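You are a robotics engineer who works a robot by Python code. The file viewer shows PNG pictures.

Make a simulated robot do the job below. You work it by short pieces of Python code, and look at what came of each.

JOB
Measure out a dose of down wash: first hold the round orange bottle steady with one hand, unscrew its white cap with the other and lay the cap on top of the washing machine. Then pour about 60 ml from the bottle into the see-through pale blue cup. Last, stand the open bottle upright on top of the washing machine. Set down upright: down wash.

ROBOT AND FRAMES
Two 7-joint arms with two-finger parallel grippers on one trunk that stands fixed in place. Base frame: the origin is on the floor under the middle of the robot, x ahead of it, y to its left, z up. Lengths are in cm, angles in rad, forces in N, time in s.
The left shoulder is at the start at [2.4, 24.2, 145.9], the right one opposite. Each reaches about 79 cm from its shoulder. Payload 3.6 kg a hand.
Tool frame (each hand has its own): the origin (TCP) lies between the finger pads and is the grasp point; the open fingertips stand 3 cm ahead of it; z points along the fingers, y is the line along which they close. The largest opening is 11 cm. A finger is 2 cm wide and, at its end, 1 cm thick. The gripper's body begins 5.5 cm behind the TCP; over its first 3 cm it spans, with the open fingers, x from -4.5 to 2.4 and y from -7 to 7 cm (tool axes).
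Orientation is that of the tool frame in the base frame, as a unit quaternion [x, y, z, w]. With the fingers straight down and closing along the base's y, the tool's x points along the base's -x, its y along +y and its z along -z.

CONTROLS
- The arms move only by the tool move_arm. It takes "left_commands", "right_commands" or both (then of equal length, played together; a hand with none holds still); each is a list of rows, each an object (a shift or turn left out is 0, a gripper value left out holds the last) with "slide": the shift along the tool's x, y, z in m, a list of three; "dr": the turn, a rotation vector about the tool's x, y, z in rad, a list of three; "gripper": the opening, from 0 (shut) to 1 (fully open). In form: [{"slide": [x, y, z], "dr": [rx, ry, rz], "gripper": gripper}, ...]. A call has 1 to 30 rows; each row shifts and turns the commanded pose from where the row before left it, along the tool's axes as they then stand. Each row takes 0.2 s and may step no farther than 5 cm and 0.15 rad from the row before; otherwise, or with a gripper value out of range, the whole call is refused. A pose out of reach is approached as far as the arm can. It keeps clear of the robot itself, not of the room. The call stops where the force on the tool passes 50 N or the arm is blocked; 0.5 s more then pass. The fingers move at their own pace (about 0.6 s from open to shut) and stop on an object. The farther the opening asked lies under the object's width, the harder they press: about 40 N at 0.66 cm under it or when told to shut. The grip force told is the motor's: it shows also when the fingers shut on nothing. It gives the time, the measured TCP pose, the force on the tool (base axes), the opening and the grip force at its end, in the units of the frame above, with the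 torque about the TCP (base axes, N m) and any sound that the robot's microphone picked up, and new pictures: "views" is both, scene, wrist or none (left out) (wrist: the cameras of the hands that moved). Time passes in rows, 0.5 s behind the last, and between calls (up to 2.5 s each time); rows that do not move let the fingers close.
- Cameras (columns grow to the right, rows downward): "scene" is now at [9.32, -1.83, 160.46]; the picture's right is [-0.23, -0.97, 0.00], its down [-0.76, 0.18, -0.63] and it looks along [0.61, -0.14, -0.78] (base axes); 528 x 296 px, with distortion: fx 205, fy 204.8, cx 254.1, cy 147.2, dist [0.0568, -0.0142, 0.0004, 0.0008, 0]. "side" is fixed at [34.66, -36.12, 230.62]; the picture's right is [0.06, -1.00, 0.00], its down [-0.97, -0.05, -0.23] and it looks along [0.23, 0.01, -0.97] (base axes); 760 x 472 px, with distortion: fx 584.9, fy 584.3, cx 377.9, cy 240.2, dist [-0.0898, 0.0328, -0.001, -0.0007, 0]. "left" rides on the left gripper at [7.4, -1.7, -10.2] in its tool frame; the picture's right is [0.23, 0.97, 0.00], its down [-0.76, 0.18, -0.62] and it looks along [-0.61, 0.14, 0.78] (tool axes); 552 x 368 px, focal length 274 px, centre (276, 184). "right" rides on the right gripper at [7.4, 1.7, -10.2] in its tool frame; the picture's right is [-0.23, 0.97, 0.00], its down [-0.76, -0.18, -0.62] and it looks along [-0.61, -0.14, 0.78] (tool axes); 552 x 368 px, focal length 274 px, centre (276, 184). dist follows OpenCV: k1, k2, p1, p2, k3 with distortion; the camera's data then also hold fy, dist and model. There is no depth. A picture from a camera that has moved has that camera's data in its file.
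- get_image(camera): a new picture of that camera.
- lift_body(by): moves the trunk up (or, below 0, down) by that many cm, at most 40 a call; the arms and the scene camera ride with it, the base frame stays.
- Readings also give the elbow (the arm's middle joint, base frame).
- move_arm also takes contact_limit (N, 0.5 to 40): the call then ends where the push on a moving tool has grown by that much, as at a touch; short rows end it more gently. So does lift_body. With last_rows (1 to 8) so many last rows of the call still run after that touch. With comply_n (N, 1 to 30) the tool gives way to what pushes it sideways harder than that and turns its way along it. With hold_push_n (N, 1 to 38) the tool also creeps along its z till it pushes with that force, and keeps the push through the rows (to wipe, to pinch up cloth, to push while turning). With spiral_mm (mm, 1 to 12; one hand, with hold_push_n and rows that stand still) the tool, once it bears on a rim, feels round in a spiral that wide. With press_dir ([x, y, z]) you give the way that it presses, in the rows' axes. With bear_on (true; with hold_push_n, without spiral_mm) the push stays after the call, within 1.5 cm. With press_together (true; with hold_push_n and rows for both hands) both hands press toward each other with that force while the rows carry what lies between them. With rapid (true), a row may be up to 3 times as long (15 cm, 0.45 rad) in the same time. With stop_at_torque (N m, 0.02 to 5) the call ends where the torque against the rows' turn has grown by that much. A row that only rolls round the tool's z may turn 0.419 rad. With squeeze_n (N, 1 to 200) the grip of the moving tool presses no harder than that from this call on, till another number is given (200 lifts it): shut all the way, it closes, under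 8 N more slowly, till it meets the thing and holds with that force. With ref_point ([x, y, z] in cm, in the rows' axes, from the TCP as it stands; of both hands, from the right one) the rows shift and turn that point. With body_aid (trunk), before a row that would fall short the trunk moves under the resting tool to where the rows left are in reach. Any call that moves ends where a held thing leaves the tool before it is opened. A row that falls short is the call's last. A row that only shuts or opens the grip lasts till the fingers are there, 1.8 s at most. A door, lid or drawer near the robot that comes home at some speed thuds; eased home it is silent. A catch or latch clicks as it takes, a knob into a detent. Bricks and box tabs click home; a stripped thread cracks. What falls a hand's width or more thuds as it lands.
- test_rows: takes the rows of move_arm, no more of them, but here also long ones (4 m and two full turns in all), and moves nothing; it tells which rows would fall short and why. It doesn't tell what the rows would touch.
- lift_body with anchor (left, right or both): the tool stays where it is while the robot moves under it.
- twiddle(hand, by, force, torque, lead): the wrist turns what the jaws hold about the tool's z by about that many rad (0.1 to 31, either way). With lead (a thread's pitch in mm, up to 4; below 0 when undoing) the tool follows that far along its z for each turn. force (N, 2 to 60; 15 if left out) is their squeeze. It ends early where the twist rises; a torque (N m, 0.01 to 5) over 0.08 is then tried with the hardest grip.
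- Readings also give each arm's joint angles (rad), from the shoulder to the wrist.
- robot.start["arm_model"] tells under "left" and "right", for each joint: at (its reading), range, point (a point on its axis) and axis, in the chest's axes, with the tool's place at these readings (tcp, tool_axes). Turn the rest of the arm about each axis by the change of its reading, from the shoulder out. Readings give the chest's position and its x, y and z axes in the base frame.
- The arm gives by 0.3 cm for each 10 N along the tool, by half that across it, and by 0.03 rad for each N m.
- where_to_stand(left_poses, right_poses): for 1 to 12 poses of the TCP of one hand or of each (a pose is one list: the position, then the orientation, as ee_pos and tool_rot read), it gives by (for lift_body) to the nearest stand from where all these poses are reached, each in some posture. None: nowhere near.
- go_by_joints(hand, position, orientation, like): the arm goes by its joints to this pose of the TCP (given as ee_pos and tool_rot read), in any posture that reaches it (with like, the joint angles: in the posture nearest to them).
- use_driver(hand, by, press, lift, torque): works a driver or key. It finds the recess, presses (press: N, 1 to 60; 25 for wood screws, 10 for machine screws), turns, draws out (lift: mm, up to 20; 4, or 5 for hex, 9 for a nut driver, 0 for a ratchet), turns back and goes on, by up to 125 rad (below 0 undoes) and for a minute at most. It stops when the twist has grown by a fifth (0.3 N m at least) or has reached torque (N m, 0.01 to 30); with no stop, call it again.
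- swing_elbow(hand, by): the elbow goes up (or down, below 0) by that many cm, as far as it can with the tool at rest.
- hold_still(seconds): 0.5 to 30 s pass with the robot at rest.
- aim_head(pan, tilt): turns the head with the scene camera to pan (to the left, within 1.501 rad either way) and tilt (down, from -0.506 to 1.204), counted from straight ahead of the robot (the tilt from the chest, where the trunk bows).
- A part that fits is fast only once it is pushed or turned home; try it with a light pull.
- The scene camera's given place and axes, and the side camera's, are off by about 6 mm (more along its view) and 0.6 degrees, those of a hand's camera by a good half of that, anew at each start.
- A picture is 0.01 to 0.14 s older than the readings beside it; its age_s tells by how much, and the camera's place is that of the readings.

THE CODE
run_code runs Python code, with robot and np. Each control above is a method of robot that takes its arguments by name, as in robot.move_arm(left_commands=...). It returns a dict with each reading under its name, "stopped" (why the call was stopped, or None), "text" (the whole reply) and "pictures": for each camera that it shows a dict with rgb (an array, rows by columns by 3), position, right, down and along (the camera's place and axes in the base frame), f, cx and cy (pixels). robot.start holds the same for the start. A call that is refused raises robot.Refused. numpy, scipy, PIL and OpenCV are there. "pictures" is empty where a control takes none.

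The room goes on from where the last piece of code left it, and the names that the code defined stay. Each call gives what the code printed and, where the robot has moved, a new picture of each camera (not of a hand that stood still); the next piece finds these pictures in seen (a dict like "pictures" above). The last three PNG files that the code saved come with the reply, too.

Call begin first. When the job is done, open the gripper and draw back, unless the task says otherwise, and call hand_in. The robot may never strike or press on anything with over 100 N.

Request:
begin()

```text
The code runs in /workdir/runs/start0.
clock: 0.0
left_ee_pos: [34.72, -3.23, 122.68]
left_tool_rot: [0.0, 1.0, -0.001, 0.0]
left_ft_force: [-0.1, 0.2, 0.4]
left_torque: [-0.02, -0.01, -0.02]
left_width: 10.98
left_grip_force: 0.0
left_joint angles: [1.545, 0.136, -1.662, 1.77, 2.073, -1.791, 2.196]
left_elbow: [33.59, 25.28, 144.55]
right_ee_pos: [38.01, -40.43, 122.94]
right_tool_rot: [0.001, 1.0, 0.0, -0.001]
right_ft_force: [-0.8, 0.1, -0.1]
right_torque: [0.01, -0.01, 0.03]
right_width: 10.99
right_grip_force: 0.0
right_joint angles: [1.044, -0.382, 1.07, 1.92, 0.915, 2.597, 0.754]
right_elbow: [28.82, -15.06, 131.68]
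trunk travel left (down, up): [-57.2, 19.1]
chest position: [0.36, -0.09, 146.01]
chest axes: [[0.9999, -0.0004, -0.0112], [0.0004, 1.0, 0.0001], [0.0112, -0.0001, 0.9999]]
head pan, tilt: [-0.23, 0.894]
at 0 s; pictures: scene, right, left, side
```

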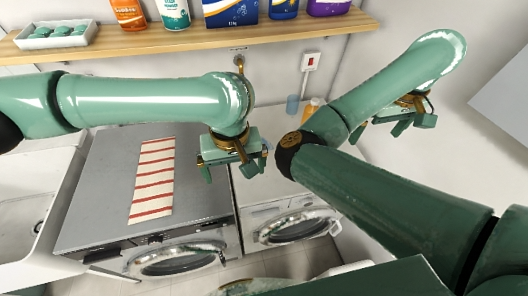

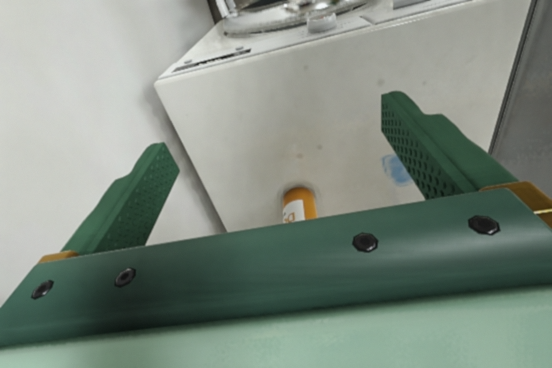

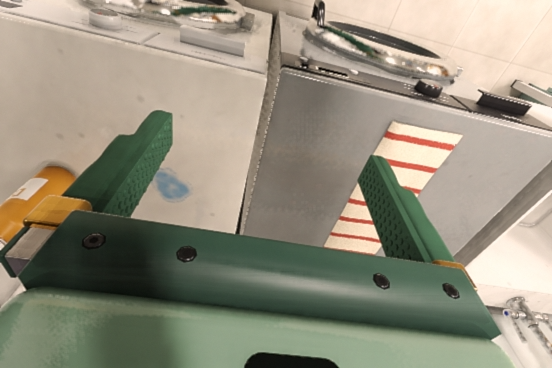

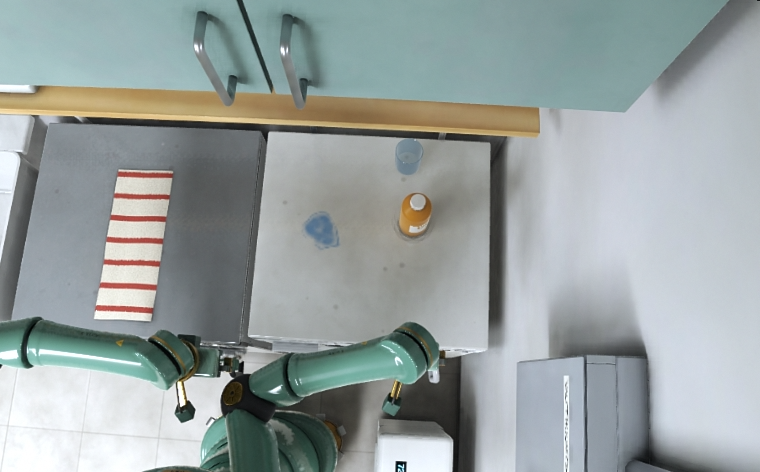

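```python
import numpy as np, cv2, json
from PIL import Image
from scipy.spatial.transform import Rotation as Rot
print(robot.start.keys())
for k,v in robot.start['pictures'].items():
    print(k,{a:(b if a!='rgb' else b.shape) for a,b in v.items()})
print(robot.start['arm_model'])
def crop(p,box,s,name):
    im=Image.fromarray(p['rgb']).crop(box)
    im=im.resize((int(im.width*s),int(im.height*s)),Image.BICUBIC); im.save(name)
P=robot.start['pictures']
crop(P['side'],(290,110,520,270),5,'a.png')
crop(P['scene'],(200,40,400,180),6,'b.png')
```

```text
dict_keys(['stopped', 'text', 'clock', 'left_ee_pos', 'left_tool_rot', 'left_ft_force', 'left_torque', 'left_width', 'left_grip_force', 'left_joint angles', 'left_elbow', 'right_ee_pos', 'right_tool_rot', 'right_ft_force', 'right_torque', 'right_width', 'right_grip_force', 'right_joint angles', 'right_elbow', 'trunk travel left (down, up)', 'chest position', 'chest axes', 'head pan, tilt', 'pictures', 'arm_model'])
scene {'position': array([  9.32,  -1.83, 160.46]), 'right': array([-0.228 , -0.9737,  0.    ]), 'down': array([-0.7591,  0.1777, -0.6262]), 'along': array([ 0.6098, -0.1428, -0.7796]), 'f': 205.0, 'cx': 254.1, 'cy': 147.2, 'fy': 204.8, 'dist': array([ 0.0568, -0.0142,  0.0004,  0.0008,  0.    ]), 'model': 'radial', 'age_s': 0.018, 'rgb': (296, 528, 3)}
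right {'position': array([ 30.5 , -38.82, 133.19]), 'right': array([ 2.281e-01,  9.736e-01, -4.000e-04]), 'down': array([ 0.7619, -0.1783,  0.6226]), 'along': array([ 0.6062, -0.1423, -0.7825]), 'f': 274.3, 'cx': 276.0, 'cy': 184.0, 'age_s': 0.029, 'rgb': (368, 552, 3)}
left {'position': array([ 27.31,  -5.  , 132.9 ]), 'right': array([-0.2286,  0.9736,  0.0013]), 'down': array([0.7614, 0.178 , 0.6233]), 'along': array([ 0.6066,  0.1434, -0.7819]), 'f': 274.3, 'cx': 276.0, 'cy': 184.0, 'age_s': 0.031, 'rgb': (368, 552, 3)}
side {'position': array([ 34.66, -36.12, 230.62]), 'right': array([ 0.055 , -0.9985,  0.    ]), 'down': array([-0.9725, -0.0536, -0.2269]), 'along': array([ 0.2265,  0.0125, -0.9739]), 'f': 584.9, 'cx': 377.9, 'cy': 240.2, 'fy': 584.3, 'dist': array([-0.0898,  0.0328, -0.001 , -0.0007,  0.    ]), 'model': 'radial', 'age_s': 0.096, 'rgb': (472, 760, 3)}
{'left': {'at': [1.54392, 0.13683, -1.66155, 1.76976, 2.07328, -1.79141, 2.1958], 'range': [[-1.15192, 2.96706], [-0.40143, 2.56563], [-2.56563, 2.56563], [0.03491, 2.51327], [-2.86234, 2.86234], [-2.86234, 2.86234], [-3.00197, 3.00197]], 'point': [[1.94, 17.38, 0.02], [1.94, 24.18, 0.02], [11.21, 25.46, -0.22], [33.22, 25.56, -1.07], [35.53, 16.22, -2.0], [34.26, -3.24, -3.71], [34.32, -3.24, -9.21]], 'axis': [[0.0, -1.0, 0.0001], [0.0264, 0.0001, 0.9997], [-0.9903, -0.1365, 0.0262], [-0.0387, 0.0897, -0.9952], [0.0649, 0.9941, 0.0871], [-0.7081, 0.5063, 0.4922], [-0.0115, -0.0003, 0.9999]], 'slides': [False, False, False, False, False, False, False], 'tcp': [34.48, -3.24, -22.7], 'tool_axes': [[-0.9999, -0.0004, -0.0115], [-0.0004, 1.0, 0.0003], [0.0115, 0.0003, -0.9999]]}, 'right': {'at': [1.04423, -0.38275, 1.07041, 1.91899, 0.91438, 2.59775, 0.75451], 'range': [[-1.15192, 2.96706], [-0.40143, 2.56563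], [-2.56563, 2.56563], [0.03491, 2.51327], [-2.86234, 2.86234], [-2.86234, 2.86234], [-3.00197, 3.00197]], 'point': [[1.94, -17.36, 0.03], [1.94, -24.16, 0.03], [9.45, -20.66, -4.33], [28.49, -14.88, -13.78], [33.23, -22.89, -11.17], [37.52, -40.37, -3.45], [37.59, -40.37, -8.95]], 'axis': [[0.0, -1.0, 0.0001], [-0.5022, -0.0001, -0.8647], [0.8021, 0.3735, -0.4659], [-0.2858, -0.4451, -0.8487], [0.2191, -0.8925, 0.3943], [0.5985, -0.6313, -0.4932], [0.0115, -0.0002, -0.9999]], 'slides': [False, False, False, False, False, False, False], 'tcp': [37.74, -40.37, -22.45], 'tool_axes': [[-0.9999, 0.0005, -0.0115], [0.0005, 1.0, -0.0002], [0.0115, -0.0002, -0.9999]]}}
at 0 s; pictures: a.png, b.png
```

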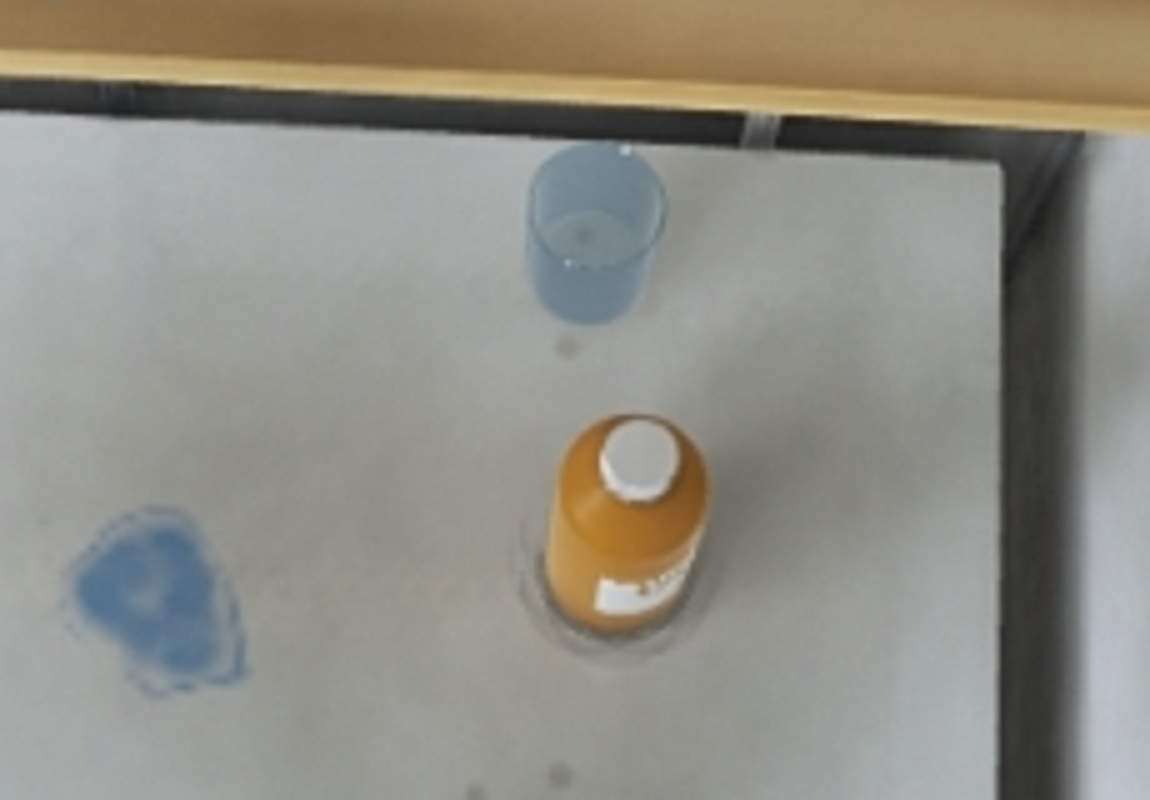

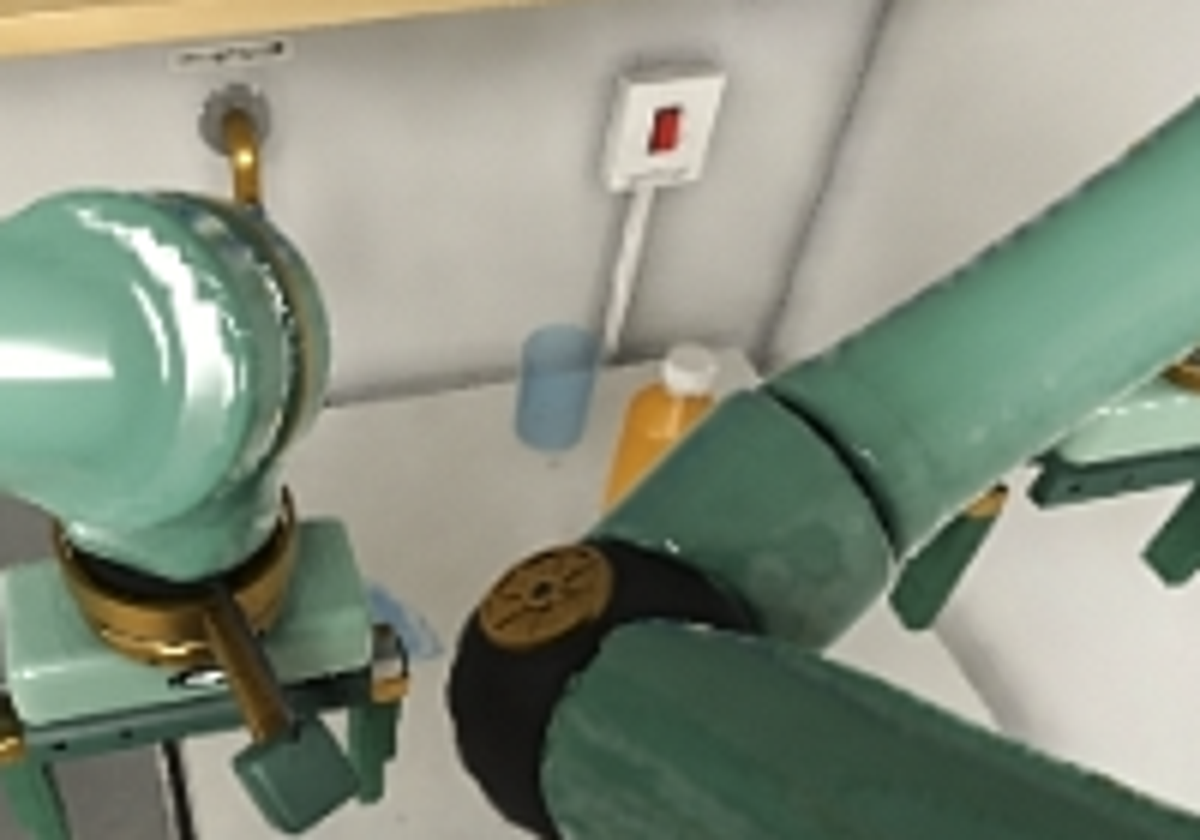

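```python
def Kd(p):
    K=np.array([[p['f'],0,p['cx']],[0,p.get('fy',p['f']),p['cy']],[0,0,1.]])
    return K,np.array(p.get('dist',np.zeros(5)),float)
def ray(p,u,v):
    K,d=Kd(p)
    x,y=cv2.undistortPoints(np.array([[[u,v]]],float),K,d)[0,0]
    r=x*np.array(p['right'])+y*np.array(p['down'])+np.array(p['along'])
    return np.array(p['position'],float),r/np.linalg.norm(r)
def proj(p,X):
    K,d=Kd(p); X=np.atleast_2d(X).astype(float)
    R=np.array([p['right'],p['down'],p['along']])
    c=(X-p['position'])@R.T
    return cv2.projectPoints(c,np.zeros(3),np.zeros(3),K,d)[0][:,0]
def onz(p,u,v,z):
    o,r=ray(p,u,v); return o+r*(z-o[2])/r[2]
def tri(*obs):
    A=np.zeros((3,3));b=np.zeros(3);rs=[]
    for p,u,v in obs:
        o,r=ray(p,u,v);M=np.eye(3)-np.outer(r,r);A+=M;b+=M@o;rs.append((o,M))
    X=np.linalg.solve(A,b)
    return X,[round(float(np.linalg.norm(M@(X-o))),2) for o,M in rs]
np.set_printoptions(precision=3,suppress=True,linewidth=150)
print('cap',tri((P['side'],290+642/5,110+455/5),(P['scene'],200+690/6,40+358/6)))
print('cuptop',tri((P['side'],290+597/5,110+204/5),(P['scene'],200+561/6,40+345/6)))
print('cupbot',tri((P['side'],290+587/5,110+268/5),(P['scene'],200+549/6,40+428/6)))
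print('stain',tri((P['side'],321,230),(P['left'],172,186),(P['right'],398,170)))
print('corner FR',tri((P['side'],488,350),(P['right'],154,82)))
print('corner FL',tri((P['side'],248,336),(P['left'],267,75),(P['scene'],239,207)))
crop(P['scene'],(50,170,380,296),4,'a.png')
crop(P['left'],(0,0,552,200),2.5,'b.png')
```

```text
cap (array([ 73.45 , -43.432, 103.949]), [0.39, 0.39])
cuptop (array([ 89.759, -41.294,  93.285]), [0.4, 0.4])
cupbot (array([ 89.679, -41.394,  84.053]), [0.6, 0.6])
stain (array([ 71.412, -19.654,  83.229]), [0.66, 0.55, 0.77])
corner FR (array([ 41.799, -63.396,  83.703]), [0.56, 0.56])
corner FL (array([42.389, -3.133, 82.712]), [0.21, 0.16, 0.37])
at 0 s; pictures: a.png, b.png
```

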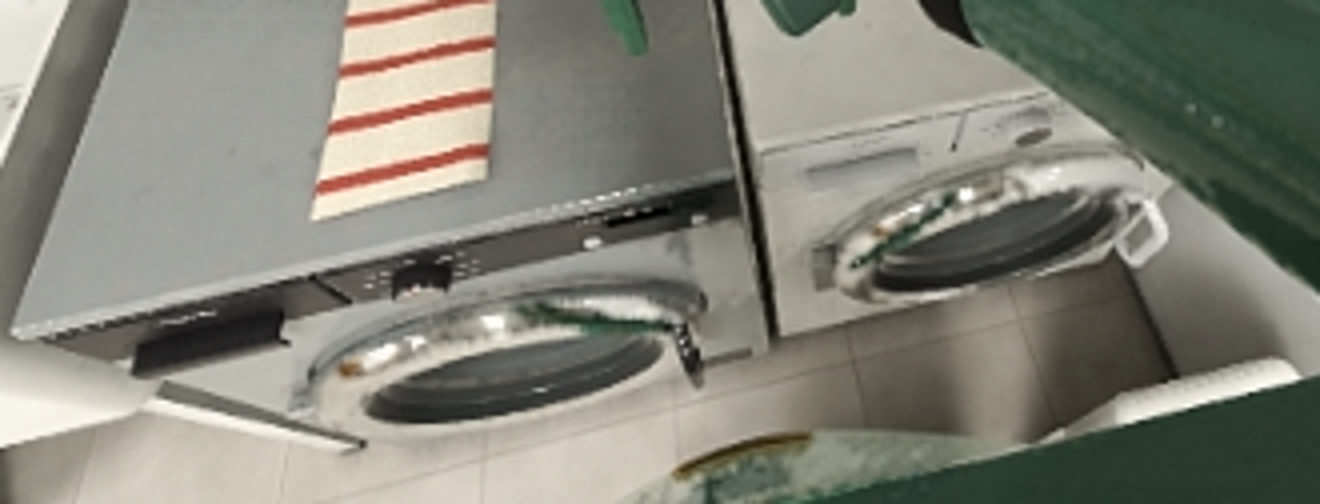

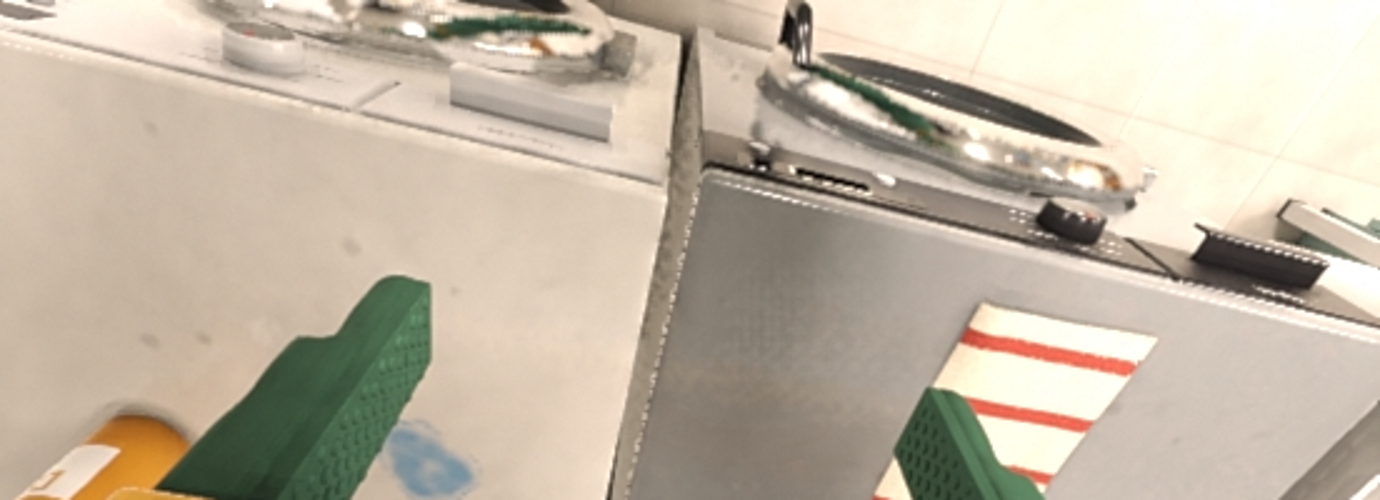

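```python
r=robot.aim_head(pan=-0.4,tilt=0.3)
H1=r['pictures']['scene']; crop(H1,(0,0,528,296),2.5,'a.png')
r=robot.aim_head(pan=-1.1,tilt=0.7)
H2=r['pictures']['scene']; crop(H2,(0,0,528,296),2.5,'b.png')
r=robot.aim_head(pan=-0.4,tilt=0.7)
print(r['text'])
```

```text
clock: 4.3
left_ee_pos: [34.7, -3.21, 122.65]
left_tool_rot: [0.0, 1.0, -0.001, 0.0]
left_ft_force: [-0.2, -0.1, -0.4]
left_torque: [0.01, -0.02, 0.04]
left_width: 10.98
left_grip_force: 0.1
left_joint angles: [1.543, 0.138, -1.662, 1.77, 2.073, -1.791, 2.196]
left_elbow: [33.6, 25.62, 144.28]
right_ee_pos: [38.02, -40.43, 122.96]
right_tool_rot: [0.001, 1.0, 0.0, -0.001]
right_ft_force: [0.3, 0.1, -0.2]
right_torque: [-0.02, 0.0, -0.02]
right_width: 10.99
right_grip_force: 0.0
right_joint angles: [1.045, -0.382, 1.072, 1.918, 0.913, 2.597, 0.754]
right_elbow: [28.82, -15.06, 131.68]
trunk travel left (down, up): [-57.2, 19.1]
chest position: [0.36, -0.09, 146.01]
chest axes: [[0.9999, 0.0, -0.0112], [0.0, 1.0, 0.0001], [0.0112, -0.0001, 0.9999]]
head pan, tilt: [-0.401, 0.7]
at 4 s; pictures: scene, side, a.png, b.png
```

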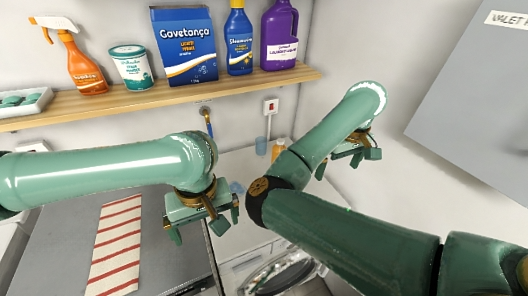

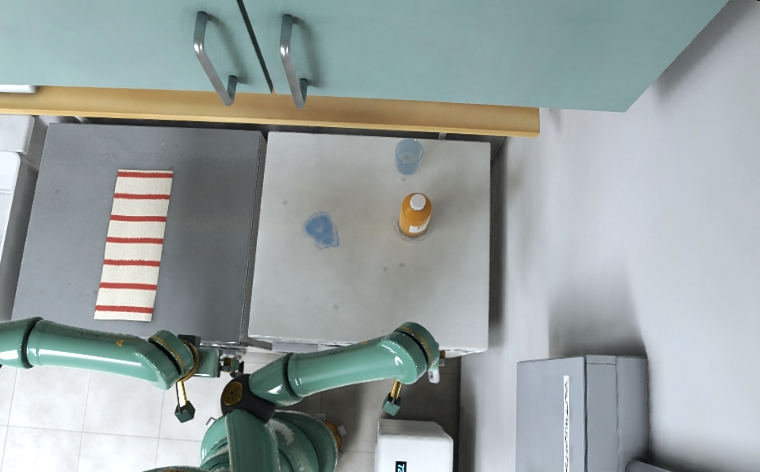

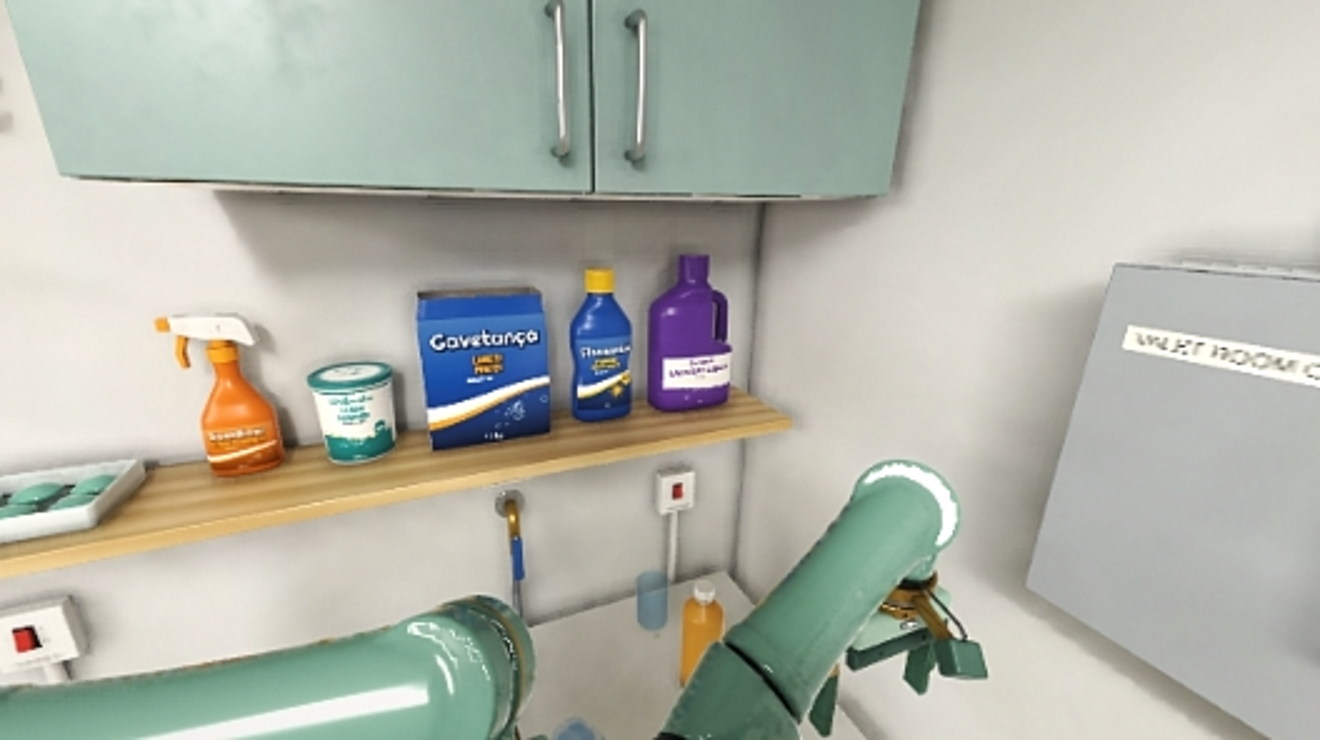

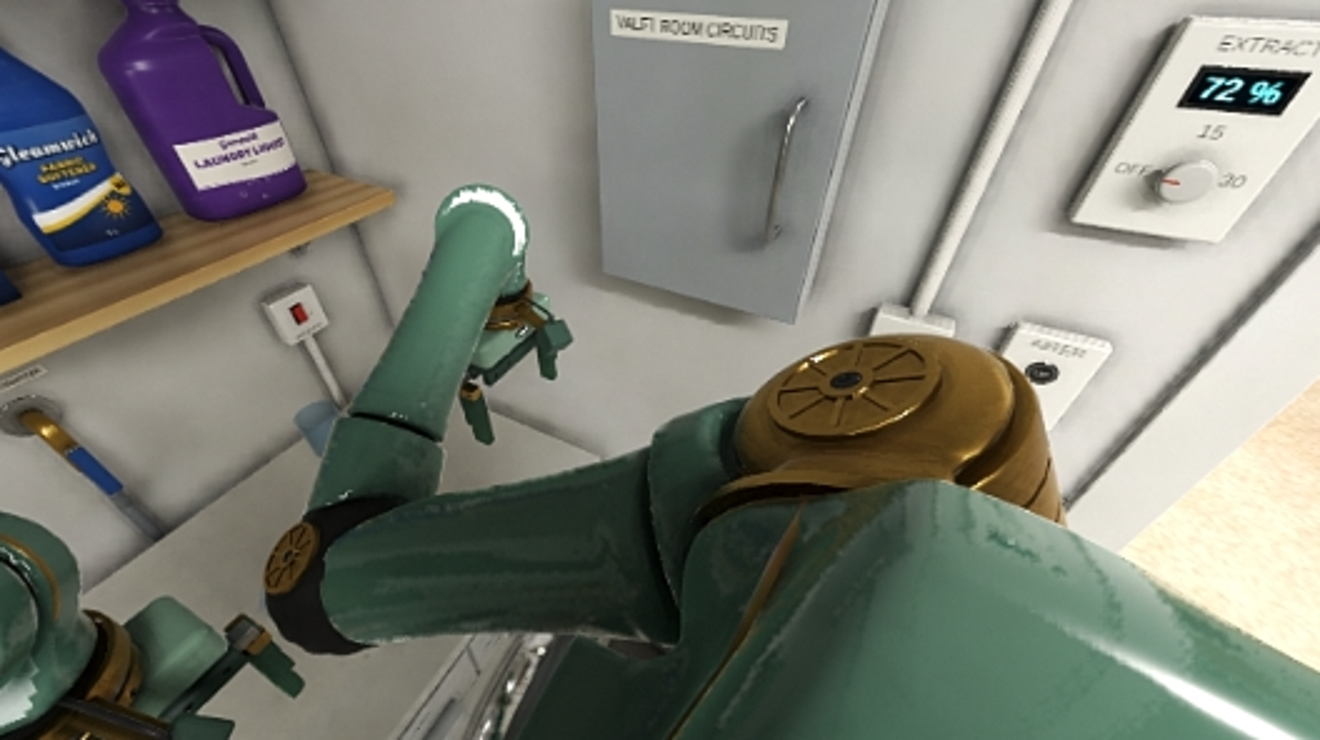

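```python
S=seen['side']
print('shelf corner',tri((S,540,134),(H1,792/2.5,422/2.5),(H2,394/2.5,193/2.5)))
print('box bottom front',tri((S,517,362),(H1,1027/2.5,586/2.5),(H2,603/2.5,273/2.5)))
print('box top',tri((S,585,357),(H1,1116/2.5,265/2.5)))
print('machine BR',tri((S,491,142),(H1,727/2.5,571/2.5)))
print('cab',tri((S,627,111),(H1,889/2.5,194/2.5)))
def quat(z,y=None,x=None):
    z=np.array(z,float);z/=np.linalg.norm(z)
    if y is not None:
        y=np.array(y,float);y-=z*(y@z);y/=np.linalg.norm(y);x=np.cross(y,z)
    else:
        x=np.array(x,float);x-=z*(x@z);x/=np.linalg.norm(x);y=np.cross(z,x)
    return Rot.from_matrix(np.array([x,y,z]).T).as_quat()
def side_q(yaw,pitch=0,roll=0):
    # fingers along heading yaw, pitched down by pitch; camera (tool +x) up at roll 0
    z=np.array([np.cos(yaw)*np.cos(pitch),np.sin(yaw)*np.cos(pitch),-np.sin(pitch)])
    return (Rot.from_quat(quat(z,x=[0,0,1]))*Rot.from_rotvec([0,0,roll])).as_quat()
for pos,yaw,pit in [([73.4,-43.4,92],-0.25,0),([73.4,-43.4,92],-0.25,0.4),([89.7,-41.3,89],-0.2,0.3),([89.7,-50,101],-0.2,0),([85,-50,101],-0.2,0)]:
    r=robot.where_to_stand(right_poses=[list(pos)+list(side_q(yaw,pit))])
    print(pos,yaw,pit,r['text'])
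```

```text
shelf corner (array([ 80.316, -64.73 , 128.463]), [0.58, 0.29, 0.68])
box bottom front (array([ 37.847, -60.549, 127.048]), [0.42, 0.1, 0.37])
box top (array([ 37.851, -60.708, 160.699]), [0.17, 0.17])
machine BR (array([ 97.453, -63.65 ,  83.456]), [0.51, 0.51])
cab (array([ 66.445, -64.411, 167.489]), [0.44, 0.44])
[73.4, -43.4, 92] -0.25 0 by: -40.0
[73.4, -43.4, 92] -0.25 0.4 by: -40.0
[89.7, -41.3, 89] -0.2 0.3 by: -50.0
[89.7, -50, 101] -0.2 0 by: None
[85, -50, 101] -0.2 0 by: -50.0
at 4 s; pictures: scene, side
```

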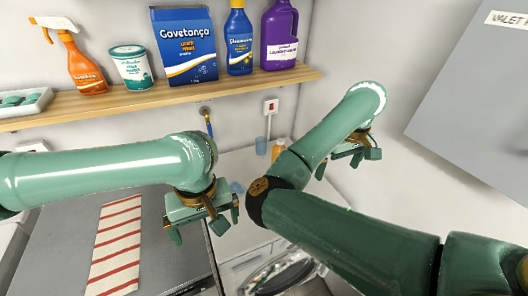

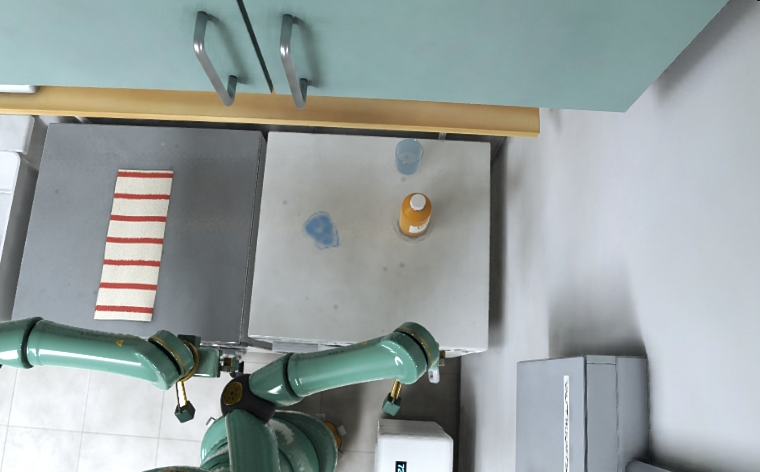

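```python
from scipy.optimize import least_squares
AM=robot.start['arm_model']
last=r=robot.hold_still(seconds=2)
print(r['text'])
def fk(hand,q,chest=None):
    m=AM[hand]
    if chest is None: chest=(np.array(last['chest position']),np.array(last['chest axes']).T)
    R=chest[1].copy(); t=np.array(chest[0],float); pts=[]
    for i in range(7):
        p=np.array(m['point'][i]);a=np.array(m['axis'][i]);a=a/np.linalg.norm(a)
        pts.append(R@p+t)
        Ri=Rot.from_rotvec(a*(q[i]-m['at'][i])).as_matrix()
        t=t+R@(p-Ri@p); R=R@Ri
    return R@np.array(m['tcp'])+t, R@np.array(m['tool_axes']).T, np.array(pts)
for h in ['left','right']:
    p,R,pts=fk(h,last[h+'_joint angles']); print(p,last[h+'_ee_pos'],pts[3],last[h+'_elbow'])
DOWN=[0,1,0,0]
def wts(**k):
    try: return robot.where_to_stand(**k)['text']
    except robot.Refused as e: return str(e)
for pos in [[73.4,-43.4,103],[60,-25,103],[55,-20,103],[55,-12,103],[50,-20,103]]:
    print(pos,wts(left_poses=[pos+list(quat([0,0,-1],y=[0,1,0]))]))
for pos in [[89.7,-30,100],[88,-30,100],[87,-30,98]]:
  for yaw in [-0.4,-0.1]:
    print(pos,yaw,wts(right_poses=[pos+list(side_q(yaw,0,1.3))]))
```

```text
clock: 6.3
left_ee_pos: [34.7, -3.21, 122.65]
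left_tool_rot: [0.0, 1.0, -0.001, 0.0]
left_ft_force: [0.7, 0.4, 0.0]
left_mean force: [0.17, 0.14, 0.03]
left_torque: [0.01, -0.02, -0.03]
left_width: 10.98
left_grip_force: 0.2
left_joint angles: [1.543, 0.138, -1.662, 1.77, 2.073, -1.791, 2.196]
left_elbow: [33.6, 25.62, 144.28]
right_ee_pos: [38.02, -40.43, 122.96]
right_tool_rot: [0.001, 1.0, 0.0, -0.001]
right_ft_force: [-0.1, -0.3, 0.5]
right_mean force: [0.04, -0.02, 0.03]
right_torque: [-0.04, -0.03, 0.0]
right_width: 10.99
right_grip_force: 0.1
right_joint angles: [1.045, -0.382, 1.072, 1.918, 0.913, 2.597, 0.754]
right_elbow: [28.82, -15.06, 131.68]
trunk travel left (down, up): [-57.2, 19.1]
chest position: [0.36, -0.09, 146.01]
chest axes: [[0.9999, 0.0, -0.0112], [0.0, 1.0, 0.0001], [0.0112, -0.0001, 0.9999]]
head pan, tilt: [-0.401, 0.7]
[ 34.585  -3.286 122.881] [34.7, -3.21, 122.65] [ 33.562  25.507 144.541] [33.6, 25.62, 144.28]
[ 37.811 -40.491 123.116] [38.02, -40.43, 122.96] [ 28.708 -14.993 131.924] [28.82, -15.06, 131.68]
[73.4, -43.4, 103] by: None
[60, -25, 103] by: None
[55, -20, 103] by: None
[55, -12, 103] by: None
[50, -20, 103] by: None
[89.7, -30, 100] -0.4 by: -50.0
[89.7, -30, 100] -0.1 by: -50.0
[88, -30, 100] -0.4 by: -50.0
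[88, -30, 100] -0.1 by: -50.0
[87, -30, 98] -0.4 by: -50.0
[87, -30, 98] -0.1 by: -50.0
at 6 s; pictures: scene, side
```

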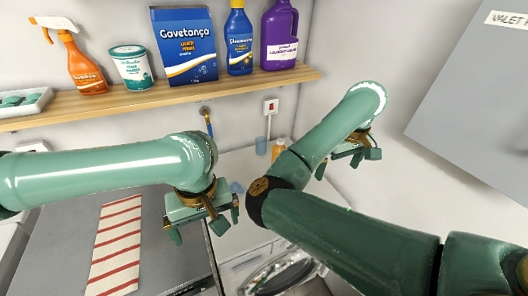

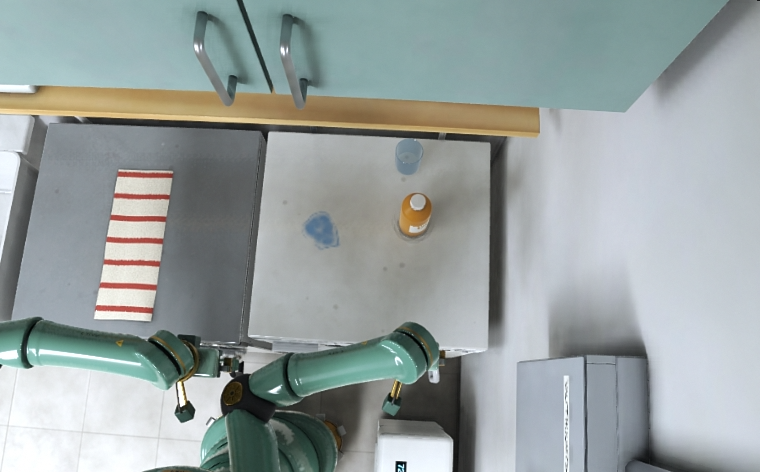

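```python
for x in [47,50,53]:
  for y in [-8,-12,-16]:
    print((x,y),[wts(left_poses=[[x,y,103]+list(quat([0,0,-1],y=[np.sin(a),np.cos(a),0]))]) for a in [0,1.0]], wts(right_poses=[[x,y,92]+list(side_q(0.5,0.2))]))
```

```text
(47, -8) ['by: -40.0', 'by: -40.0'] by: -20.0
(47, -12) ['by: -40.0', 'by: -40.0'] by: -10.0
(47, -16) ['by: -30.0', 'by: -30.0'] by: -10.0
(50, -8) ['by: -40.0', 'by: -40.0'] by: -20.0
(50, -12) ['by: -40.0', 'by: -40.0'] by: -20.0
(50, -16) ['by: None', 'by: None'] by: -20.0
(53, -8) ['by: -40.0', 'by: -40.0'] by: -20.0
(53, -12) ['by: -40.0', 'by: -40.0'] by: -20.0
(53, -16) ['by: None', 'by: None'] by: -20.0
at 6 s; pictures: scene, side
```

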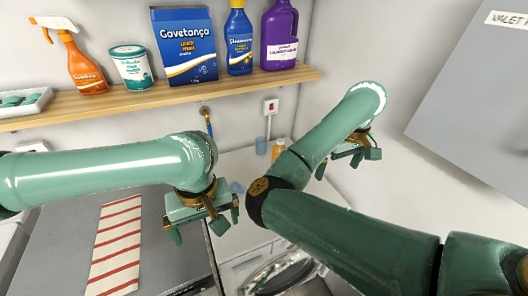

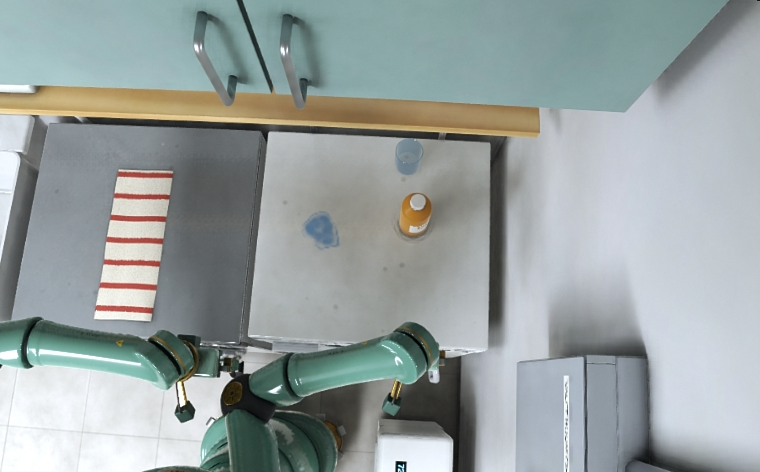

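```python
def ik(hand,pos,q,q0,chest=None,w=0.02):
    Rt=Rot.from_quat(q).as_matrix(); rg=np.array(AM[hand]['range']); q0=np.clip(np.array(q0,float),rg[:,0]+1e-3,rg[:,1]-1e-3)
    def f(x):
        p,R,_=fk(hand,x,chest)
        return np.r_[p-pos,30*Rot.from_matrix(R@Rt.T).as_rotvec(),w*(x-q0)]
    s=least_squares(f,q0,bounds=(rg[:,0],rg[:,1]),max_nfev=60)
    return s.x,np.linalg.norm(s.fun[:6])
def iks(hand,pos,q,chest=None,n=25,seed=0):
    rg=np.array(AM[hand]['range']);g=np.random.default_rng(seed);out=[]
    for i in range(n):
        x,e=ik(hand,pos,q,g.uniform(rg[:,0],rg[:,1]),chest)
        if e<0.2: out.append(x)
    return out
ch=(np.array([0.36,-0.09,126]),np.eye(3))
for x in sorted(iks('right',[62,-40,108],side_q(-0.25,0.2),ch),key=lambda x:x[5]):
    print(x,fk('right',x,ch)[2][3])
```

```text
[ 1.851 -0.241  2.485  1.63   0.39  -1.114  0.982] [ 32.46  -18.529 132.308]
[-1.152  2.489  0.343  1.63   0.206 -1.11  -0.248] [ 26.608 -42.403 133.863]
[ 1.775 -0.323  2.352  1.63   0.404 -1.101  1.123] [ 32.323 -16.295 130.164]
[ 1.676 -0.401  2.194  1.63   0.416 -1.082  1.278] [ 31.952 -14.229 127.467]
[ 0.781  0.936 -0.911  1.63   0.099 -0.949 -1.52 ] [ 17.916 -48.    112.846]
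[ 0.574  0.784 -0.546  1.63   0.108 -0.911 -1.833] [ 16.987 -45.202 107.946]
[ 0.506  0.683 -0.386  1.63   0.12  -0.894 -2.01 ] [ 16.742 -43.093 105.583]
[ 0.535 -0.089  0.458  1.63   0.298 -0.867  3.002] [ 20.454 -22.755 100.536]
[ 0.433  0.395 -0.045  1.631  2.862  0.862  0.207] [ 17.065 -36.149 101.087]
[ 0.552  0.755 -0.497  1.631  2.775  0.906  0.779] [ 16.9   -44.619 107.223]
[ 1.376  1.018 -1.759  1.631  2.713  1.018  1.583] [ 20.665 -49.294 121.872]
[ 1.395  1.016 -1.786  1.631  2.713  1.02   1.597] [ 20.766 -49.263 122.143]
[-1.152  2.49   0.343  1.63   2.746  1.11   2.292] [ 26.619 -42.385 133.868]
at 6 s; pictures: none, as the robot has not moved
```

```python
def path_report(hand,q1,n=11,q0=None):
    if q0 is None: q0=np.array(last[hand+'_joint angles'])
    for s in np.linspace(0,1,n):
        p,R,pts=fk(hand,q0+(q1-q0)*s)
        print(round(s,2),'tcp',p.round(0),'wrist',pts[5].round(0),'elbow',pts[3].round(0),'z',R[:,2].round(2),'x',R[:,0].round(2))
tq=side_q(-0.2,0.5)
q1,e=ik('right',[56,-38,122],tq,[0.4,0.4,-0.3,1.7,0.1,-1,-2.2],w=0.1);print(q1,e)
path_report('right',q1)
```

```text
[ 0.322  0.605 -0.191  1.816  0.487 -1.201 -2.245] 0.0003832786382154812
0.0 tcp [ 38. -40. 123.] wrist [ 38. -41. 142.] elbow [ 29. -15. 132.] z [-0.  0. -1.] x [-1.  0.  0.]
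0.1 tcp [ 32. -49. 127.] wrist [ 38. -42. 143.] elbow [ 28. -18. 130.] z [-0.29 -0.38 -0.88] x [-0.83 -0.35  0.43]
0.2 tcp [ 29. -55. 134.] wrist [ 38. -42. 145.] elbow [ 28. -21. 128.] z [-0.49 -0.69 -0.53] x [-0.34 -0.41  0.85]
0.3 tcp [ 28. -58. 144.] wrist [ 38. -42. 145.] elbow [ 27. -23. 126.] z [-0.53 -0.85 -0.05] x [ 0.32 -0.25  0.91]
0.4 tcp [ 31. -57. 154.] wrist [ 39. -41. 145.] elbow [ 25. -26. 125.] z [-0.38 -0.81  0.44] x [ 0.84 -0.11  0.53]
0.5 tcp [ 38. -52. 160.] wrist [ 39. -40. 145.] elbow [ 24. -29. 124.] z [-0.07 -0.62  0.78] x [ 0.98 -0.2  -0.07]
0.6 tcp [ 46. -45. 160.] wrist [ 40. -39. 144.] elbow [ 22. -32. 123.] z [ 0.32 -0.34  0.88] x [ 0.71 -0.53 -0.46]
0.7 tcp [ 54. -39. 155.] wrist [ 41. -38. 142.] elbow [ 20. -34. 122.] z [ 0.7  -0.08  0.71] x [ 0.27 -0.89 -0.36]
0.8 tcp [ 59. -35. 145.] wrist [ 41. -37. 139.] elbow [ 17. -37. 122.] z [0.94 0.07 0.33] x [ 0.01 -0.99  0.17]
0.9 tcp [ 59. -35. 133.] wrist [ 41. -35. 135.] elbow [ 15. -39. 122.] z [ 0.99  0.03 -0.12] x [ 0.11 -0.68  0.73]
1.0 tcp [ 56. -38. 122.] wrist [ 40. -35. 131.] elbow [ 13. -42. 122.] z [ 0.86 -0.17 -0.48] x [ 0.47 -0.1   0.88]
at 6 s; pictures: none, as the robot has not moved
```

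```python
def pose(hand,r=None):
    r=r or last
    return np.array(r[hand+'_ee_pos'],float),Rot.from_quat(r[hand+'_tool_rot'])
def rows_to(p0,R0,p1,R1,step=3.0,astep=0.12,n=None,ease=True):
    p1=np.array(p1,float); dv=(R0.inv()*R1).as_rotvec()
    if n is None: n=max(1,int(np.ceil(max(np.linalg.norm(p1-p0)/step,np.linalg.norm(dv)/astep))))
    w=np.ones(n)
    if ease and n>=2: w=np.r_[0.33,0.67,np.ones(n-1),0.67,0.33] if n>=2 else w
    s=np.r_[0,np.cumsum(w)/w.sum()]; rows=[]
    for a,b in zip(s[:-1],s[1:]):
        Ra=R0*Rot.from_rotvec(dv*a)
        rows.append({'slide':[float(v) for v in Ra.inv().apply((p1-p0)*(b-a))/100],'dr':[float(v) for v in dv*(b-a)]})
    return rows
def brief(r,hands=('left','right')):
    print('t',r['clock'],'stopped',r['stopped'],'chest',r['chest position'])
    for h in hands:
        print(' ',h,r[h+'_ee_pos'],r[h+'_tool_rot'],'F',r[h+'_ft_force'],r.get(h+'_mean force'),'T',r[h+'_torque'],'w',r[h+'_width'],r[h+'_grip_force'],'\n     q',r[h+'_joint angles'],'elb',r[h+'_elbow'])
    for k in r:
        if 'sound' in k or 'heard' in k: print(k,r[k])
def goto(hand,p1,q1=None,step=3.0,astep=0.12,grip=None,test=False,**kw):
    global last
    p0,R0=pose(hand); R1=R0 if q1 is None else (q1 if isinstance(q1,Rot) else Rot.from_quat(q1))
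    rows=rows_to(p0,R0,p1,R1,step,astep)
    if grip is not None: rows[0]['gripper']=grip
    if test:
        print(robot.test_rows(**{hand+'_commands':rows[:30]})['text']); return
    for i in range(0,len(rows),30):
        last=robot.move_arm(**{hand+'_commands':rows[i:i+30]},**kw)
        if last['stopped']: break
    brief(last,(hand,)); return last
goto('left',[44,22,122.7])
goto('right',[46,-27,122.9])
```

```text
t 9.4 stopped None chest [0.54, 0.06, 146.03]
  left [43.93, 21.87, 122.81] [0.0, 1.0, -0.001, 0.0] F [-0.1, 0.2, 0.0] None T [-0.03, -0.01, -0.05] w 10.98 0.1 
     q [1.48, 0.801, -1.571, 1.805, 2.065, -1.836, 1.585] elb [25.85, 44.69, 143.8]
t 10.6 stopped None chest [0.46, -0.1, 145.93]
  right [40.27, -36.55, 122.94] [0.001, 1.0, -0.001, -0.001] F [-0.3, 0.2, 0.0] None T [0.01, 0.0, -0.03] w 10.99 0.1 
     q [0.932, -0.408, 0.892, 1.888, 0.784, 2.857, 0.707] elb [26.7, -13.81, 129.67]
at 11 s; pictures: scene, right, left, side
```

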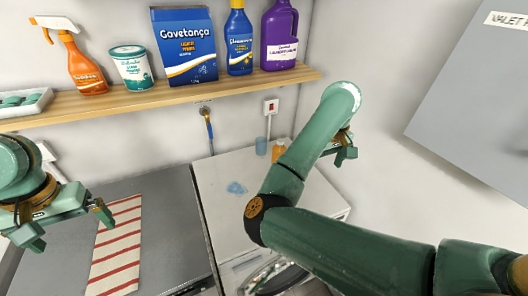

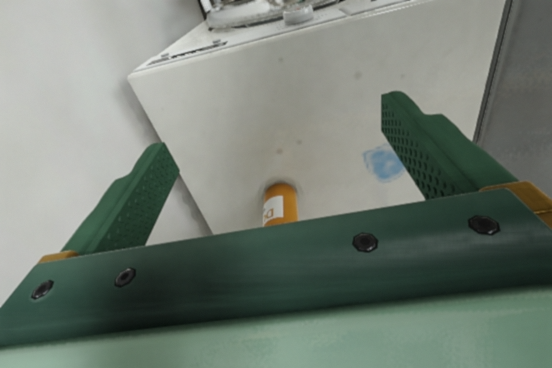

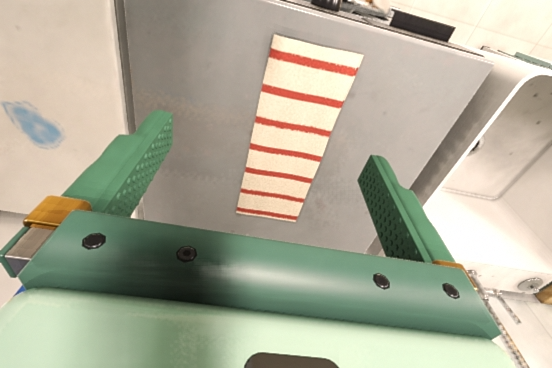

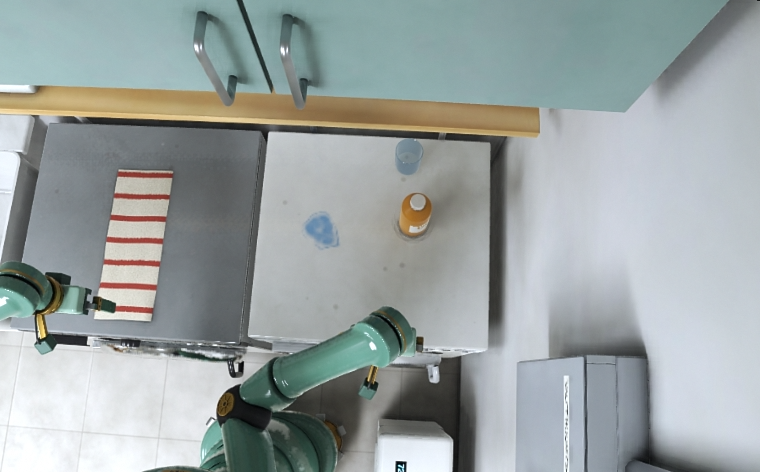

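```python
print(last['text'][-400:])
W=[np.array([0.55,-0.2,0.15,1.7,0.9,1.9,0.3]),np.array([0.35,0.0,-0.15,1.7,0.9,0.6,-0.6]),np.array([0.3,0.3,-0.2,1.7,0.6,-0.5,-1.6]),q1]
q0=np.array(last['right_joint angles'])
for w in W:
    path_report('right',w,5,q0);q0=w;print()
```

```text
and out of reach, approached as far as the arm can: row 4 (row 4: joint 2, 6 at its end (1 is at the shoulder); short by 2.2 cm and 0.0 rad)
right joints allow a turn about the tool's z of: [2.269, -3.665]
trunk travel left (down, up): [-57.2, 19.1]
chest position: [0.46, -0.1, 145.93]
chest axes: [[0.9999, 0.0, -0.0111], [0.0, 1.0, 0.0001], [0.0111, -0.0001, 0.9999]]
head pan, tilt: [-0.401, 0.7]
0.0 tcp [ 40. -37. 123.] wrist [ 40. -37. 142.] elbow [ 27. -14. 130.] z [-0. -0. -1.] x [-1.  0.  0.]
0.25 tcp [ 39. -40. 124.] wrist [ 42. -34. 142.] elbow [ 26. -15. 127.] z [-0.16 -0.3  -0.94] x [-0.93 -0.29  0.25]
0.5 tcp [ 39. -42. 126.] wrist [ 44. -31. 141.] elbow [ 24. -16. 125.] z [-0.23 -0.6  -0.77] x [-0.7  -0.44  0.56]
0.75 tcp [ 41. -43. 129.] wrist [ 45. -27. 139.] elbow [ 23. -17. 123.] z [-0.2  -0.84 -0.5 ] x [-0.37 -0.41  0.83]
1.0 tcp [ 44. -42. 132.] wrist [ 45. -23. 136.] elbow [ 21. -18. 121.] z [-0.06 -0.98 -0.19] x [ 0.01 -0.19  0.98]

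0.0 tcp [ 44. -42. 132.] wrist [ 45. -23. 136.] elbow [ 21. -18. 121.] z [-0.06 -0.98 -0.19] x [ 0.01 -0.19  0.98]
0.25 tcp [ 46. -41. 137.] wrist [ 45. -22. 134.] elbow [ 19. -20. 120.] z [ 0.09 -0.99  0.14] x [0.41 0.17 0.89]
0.5 tcp [ 50. -38. 140.] wrist [ 44. -21. 132.] elbow [ 18. -21. 119.] z [ 0.3  -0.86  0.42] x [0.68 0.5  0.53]
0.75 tcp [ 53. -32. 141.] wrist [ 43. -20. 130.] elbow [ 17. -22. 118.] z [ 0.52 -0.62  0.59] x [0.76 0.65 0.01]
1.0 tcp [ 56. -25. 140.] wrist [ 42. -20. 128.] elbow [ 16. -24. 117.] z [ 0.72 -0.3   0.63] x [ 0.67  0.54 -0.5 ]

0.0 tcp [ 56. -25. 140.] wrist [ 42. -20. 128.] elbow [ 16. -24. 117.] z [ 0.72 -0.3   0.63] x [ 0.67  0.54 -0.5 ]
0.25 tcp [ 57. -22. 138.] wrist [ 42. -21. 127.] elbow [ 15. -26. 117.] z [ 0.81 -0.04  0.59] x [ 0.59  0.1  -0.8 ]
0.5 tcp [ 59. -20. 134.] wrist [ 42. -23. 126.] elbow [ 15. -28. 117.] z [0.89 0.16 0.43] x [ 0.46 -0.43 -0.78]
0.75 tcp [ 59. -20. 129.] wrist [ 41. -25. 126.] elbow [ 14. -31. 118.] z [0.94 0.28 0.19] x [ 0.34 -0.83 -0.45]
1.0 tcp [ 59. -22. 124.] wrist [ 41. -27. 125.] elbow [ 14. -33. 118.] z [ 0.96  0.28 -0.08] x [ 0.29 -0.96  0.05]

0.0 tcp [ 59. -22. 124.] wrist [ 41. -27. 125.] elbow [ 14. -33. 118.] z [ 0.96  0.28 -0.08] x [ 0.29 -0.96  0.05]
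0.25 tcp [ 59. -25. 122.] wrist [ 41. -29. 127.] elbow [ 14. -35. 119.] z [ 0.95  0.22 -0.22] x [ 0.3  -0.87  0.39]
0.5 tcp [ 58. -29. 122.] wrist [ 41. -31. 128.] elbow [ 14. -37. 120.] z [ 0.93  0.12 -0.34] x [ 0.33 -0.68  0.66]
0.75 tcp [ 57. -33. 121.] wrist [ 40. -33. 129.] elbow [ 13. -40. 121.] z [ 0.9  -0.01 -0.43] x [ 0.39 -0.4   0.83]
1.0 tcp [ 56. -38. 122.] wrist [ 40. -35. 131.] elbow [ 13. -42. 122.] z [ 0.86 -0.17 -0.48] x [ 0.47 -0.1   0.88]
at 11 s; pictures: none, as the robot has not moved
```

```python
def goq(hand,q):
    global last
    p,R,_=fk(hand,q)
    last=robot.go_by_joints(hand=hand,position=[float(v) for v in p],orientation=[float(v) for v in Rot.from_matrix(R).as_quat()],like=[float(v) for v in q])
    brief(last,(hand,)); return last
for w in W:
    r=goq('right',w)
    if r['stopped'] or np.abs(np.array(r['right_joint angles'])-w).max()>0.6: print('differs');break
```

```text
t 14.4 stopped stopped (right hand): the arm was blocked (forearm on something outside); the commanded pose is now the measured one chest [0.32, 0.08, 145.83]
  right [46.51, -27.73, 136.45] [-0.191, 0.564, 0.533, 0.601] F [0.0, -0.3, -0.4] None T [0.04, -0.02, 0.01] w 10.99 0.0 
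     q [0.646, 1.257, -0.916, 1.761, 0.14, 0.904, 1.086] elb [10.88, -53.17, 137.03]
differs
at 14 s; pictures: scene, right, side
```

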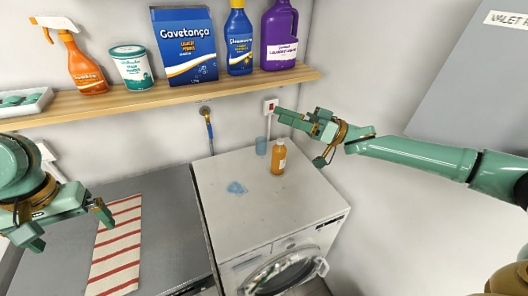

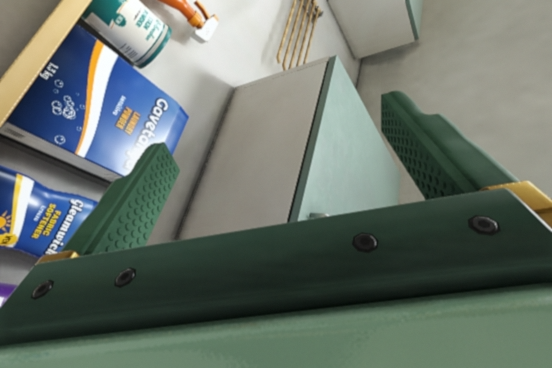

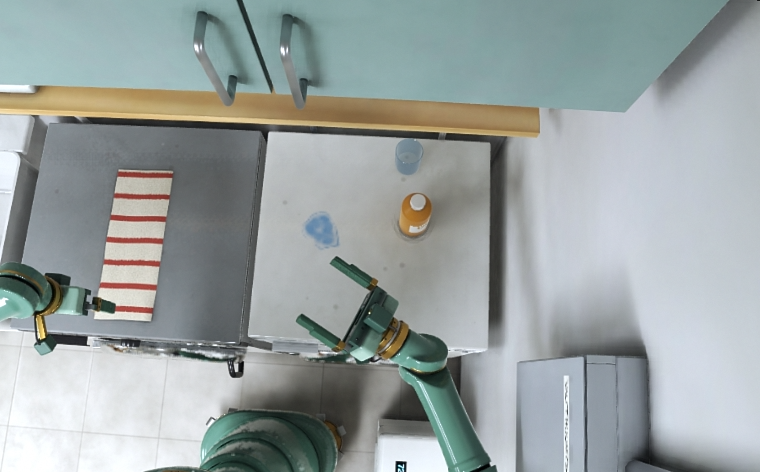

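```python
print(last['text'])
r=robot.aim_head(pan=-1.2,tilt=0.5); H3=r['pictures']['scene']; crop(H3,(0,0,528,296),2.5,'a.png')
print(fk('right',r['right_joint angles'])[2])
```

```text
clock: 14.4
left_ee_pos: [43.84, 21.92, 122.87]
left_tool_rot: [0.0, 1.0, -0.001, 0.0]
left_ft_force: [0.1, 0.0, 0.4]
left_torque: [-0.01, 0.04, -0.01]
left_width: 10.98
left_grip_force: 0.1
left_joint angles: [1.487, 0.803, -1.571, 1.806, 2.072, -1.84, 1.588]
left_elbow: [26.02, 44.47, 143.65]
right_ee_pos: [46.51, -27.73, 136.45]
right_tool_rot: [-0.191, 0.564, 0.533, 0.601]
right_ft_force: [0.0, -0.3, -0.4]
right_torque: [0.04, -0.02, 0.01]
right_width: 10.99
right_grip_force: 0.0
right_joint angles: [0.646, 1.257, -0.916, 1.761, 0.14, 0.904, 1.086]
right_elbow: [10.88, -53.17, 137.03]
the right forearm leant on something, up to 28 N
trunk travel left (down, up): [-57.1, 19.2]
chest position: [0.32, 0.08, 145.83]
chest axes: [[0.9999, -0.0003, -0.0103], [0.0003, 1.0, -0.0006], [0.0103, 0.0006, 0.9999]]
head pan, tilt: [-0.401, 0.7]
stops so far: 1
stopped (right hand): the arm was blocked (forearm on something outside); the commanded pose is now the measured one
[[  2.255 -17.281 145.85 ]
 [  2.253 -24.081 145.855]
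 [  3.97  -32.987 143.534]
 [ 10.704 -53.047 137.413]
 [ 19.909 -51.76  134.76 ]
 [ 37.259 -43.526 130.929]
 [ 39.876 -38.961 132.531]]
at 16 s; pictures: scene, side, a.png
```

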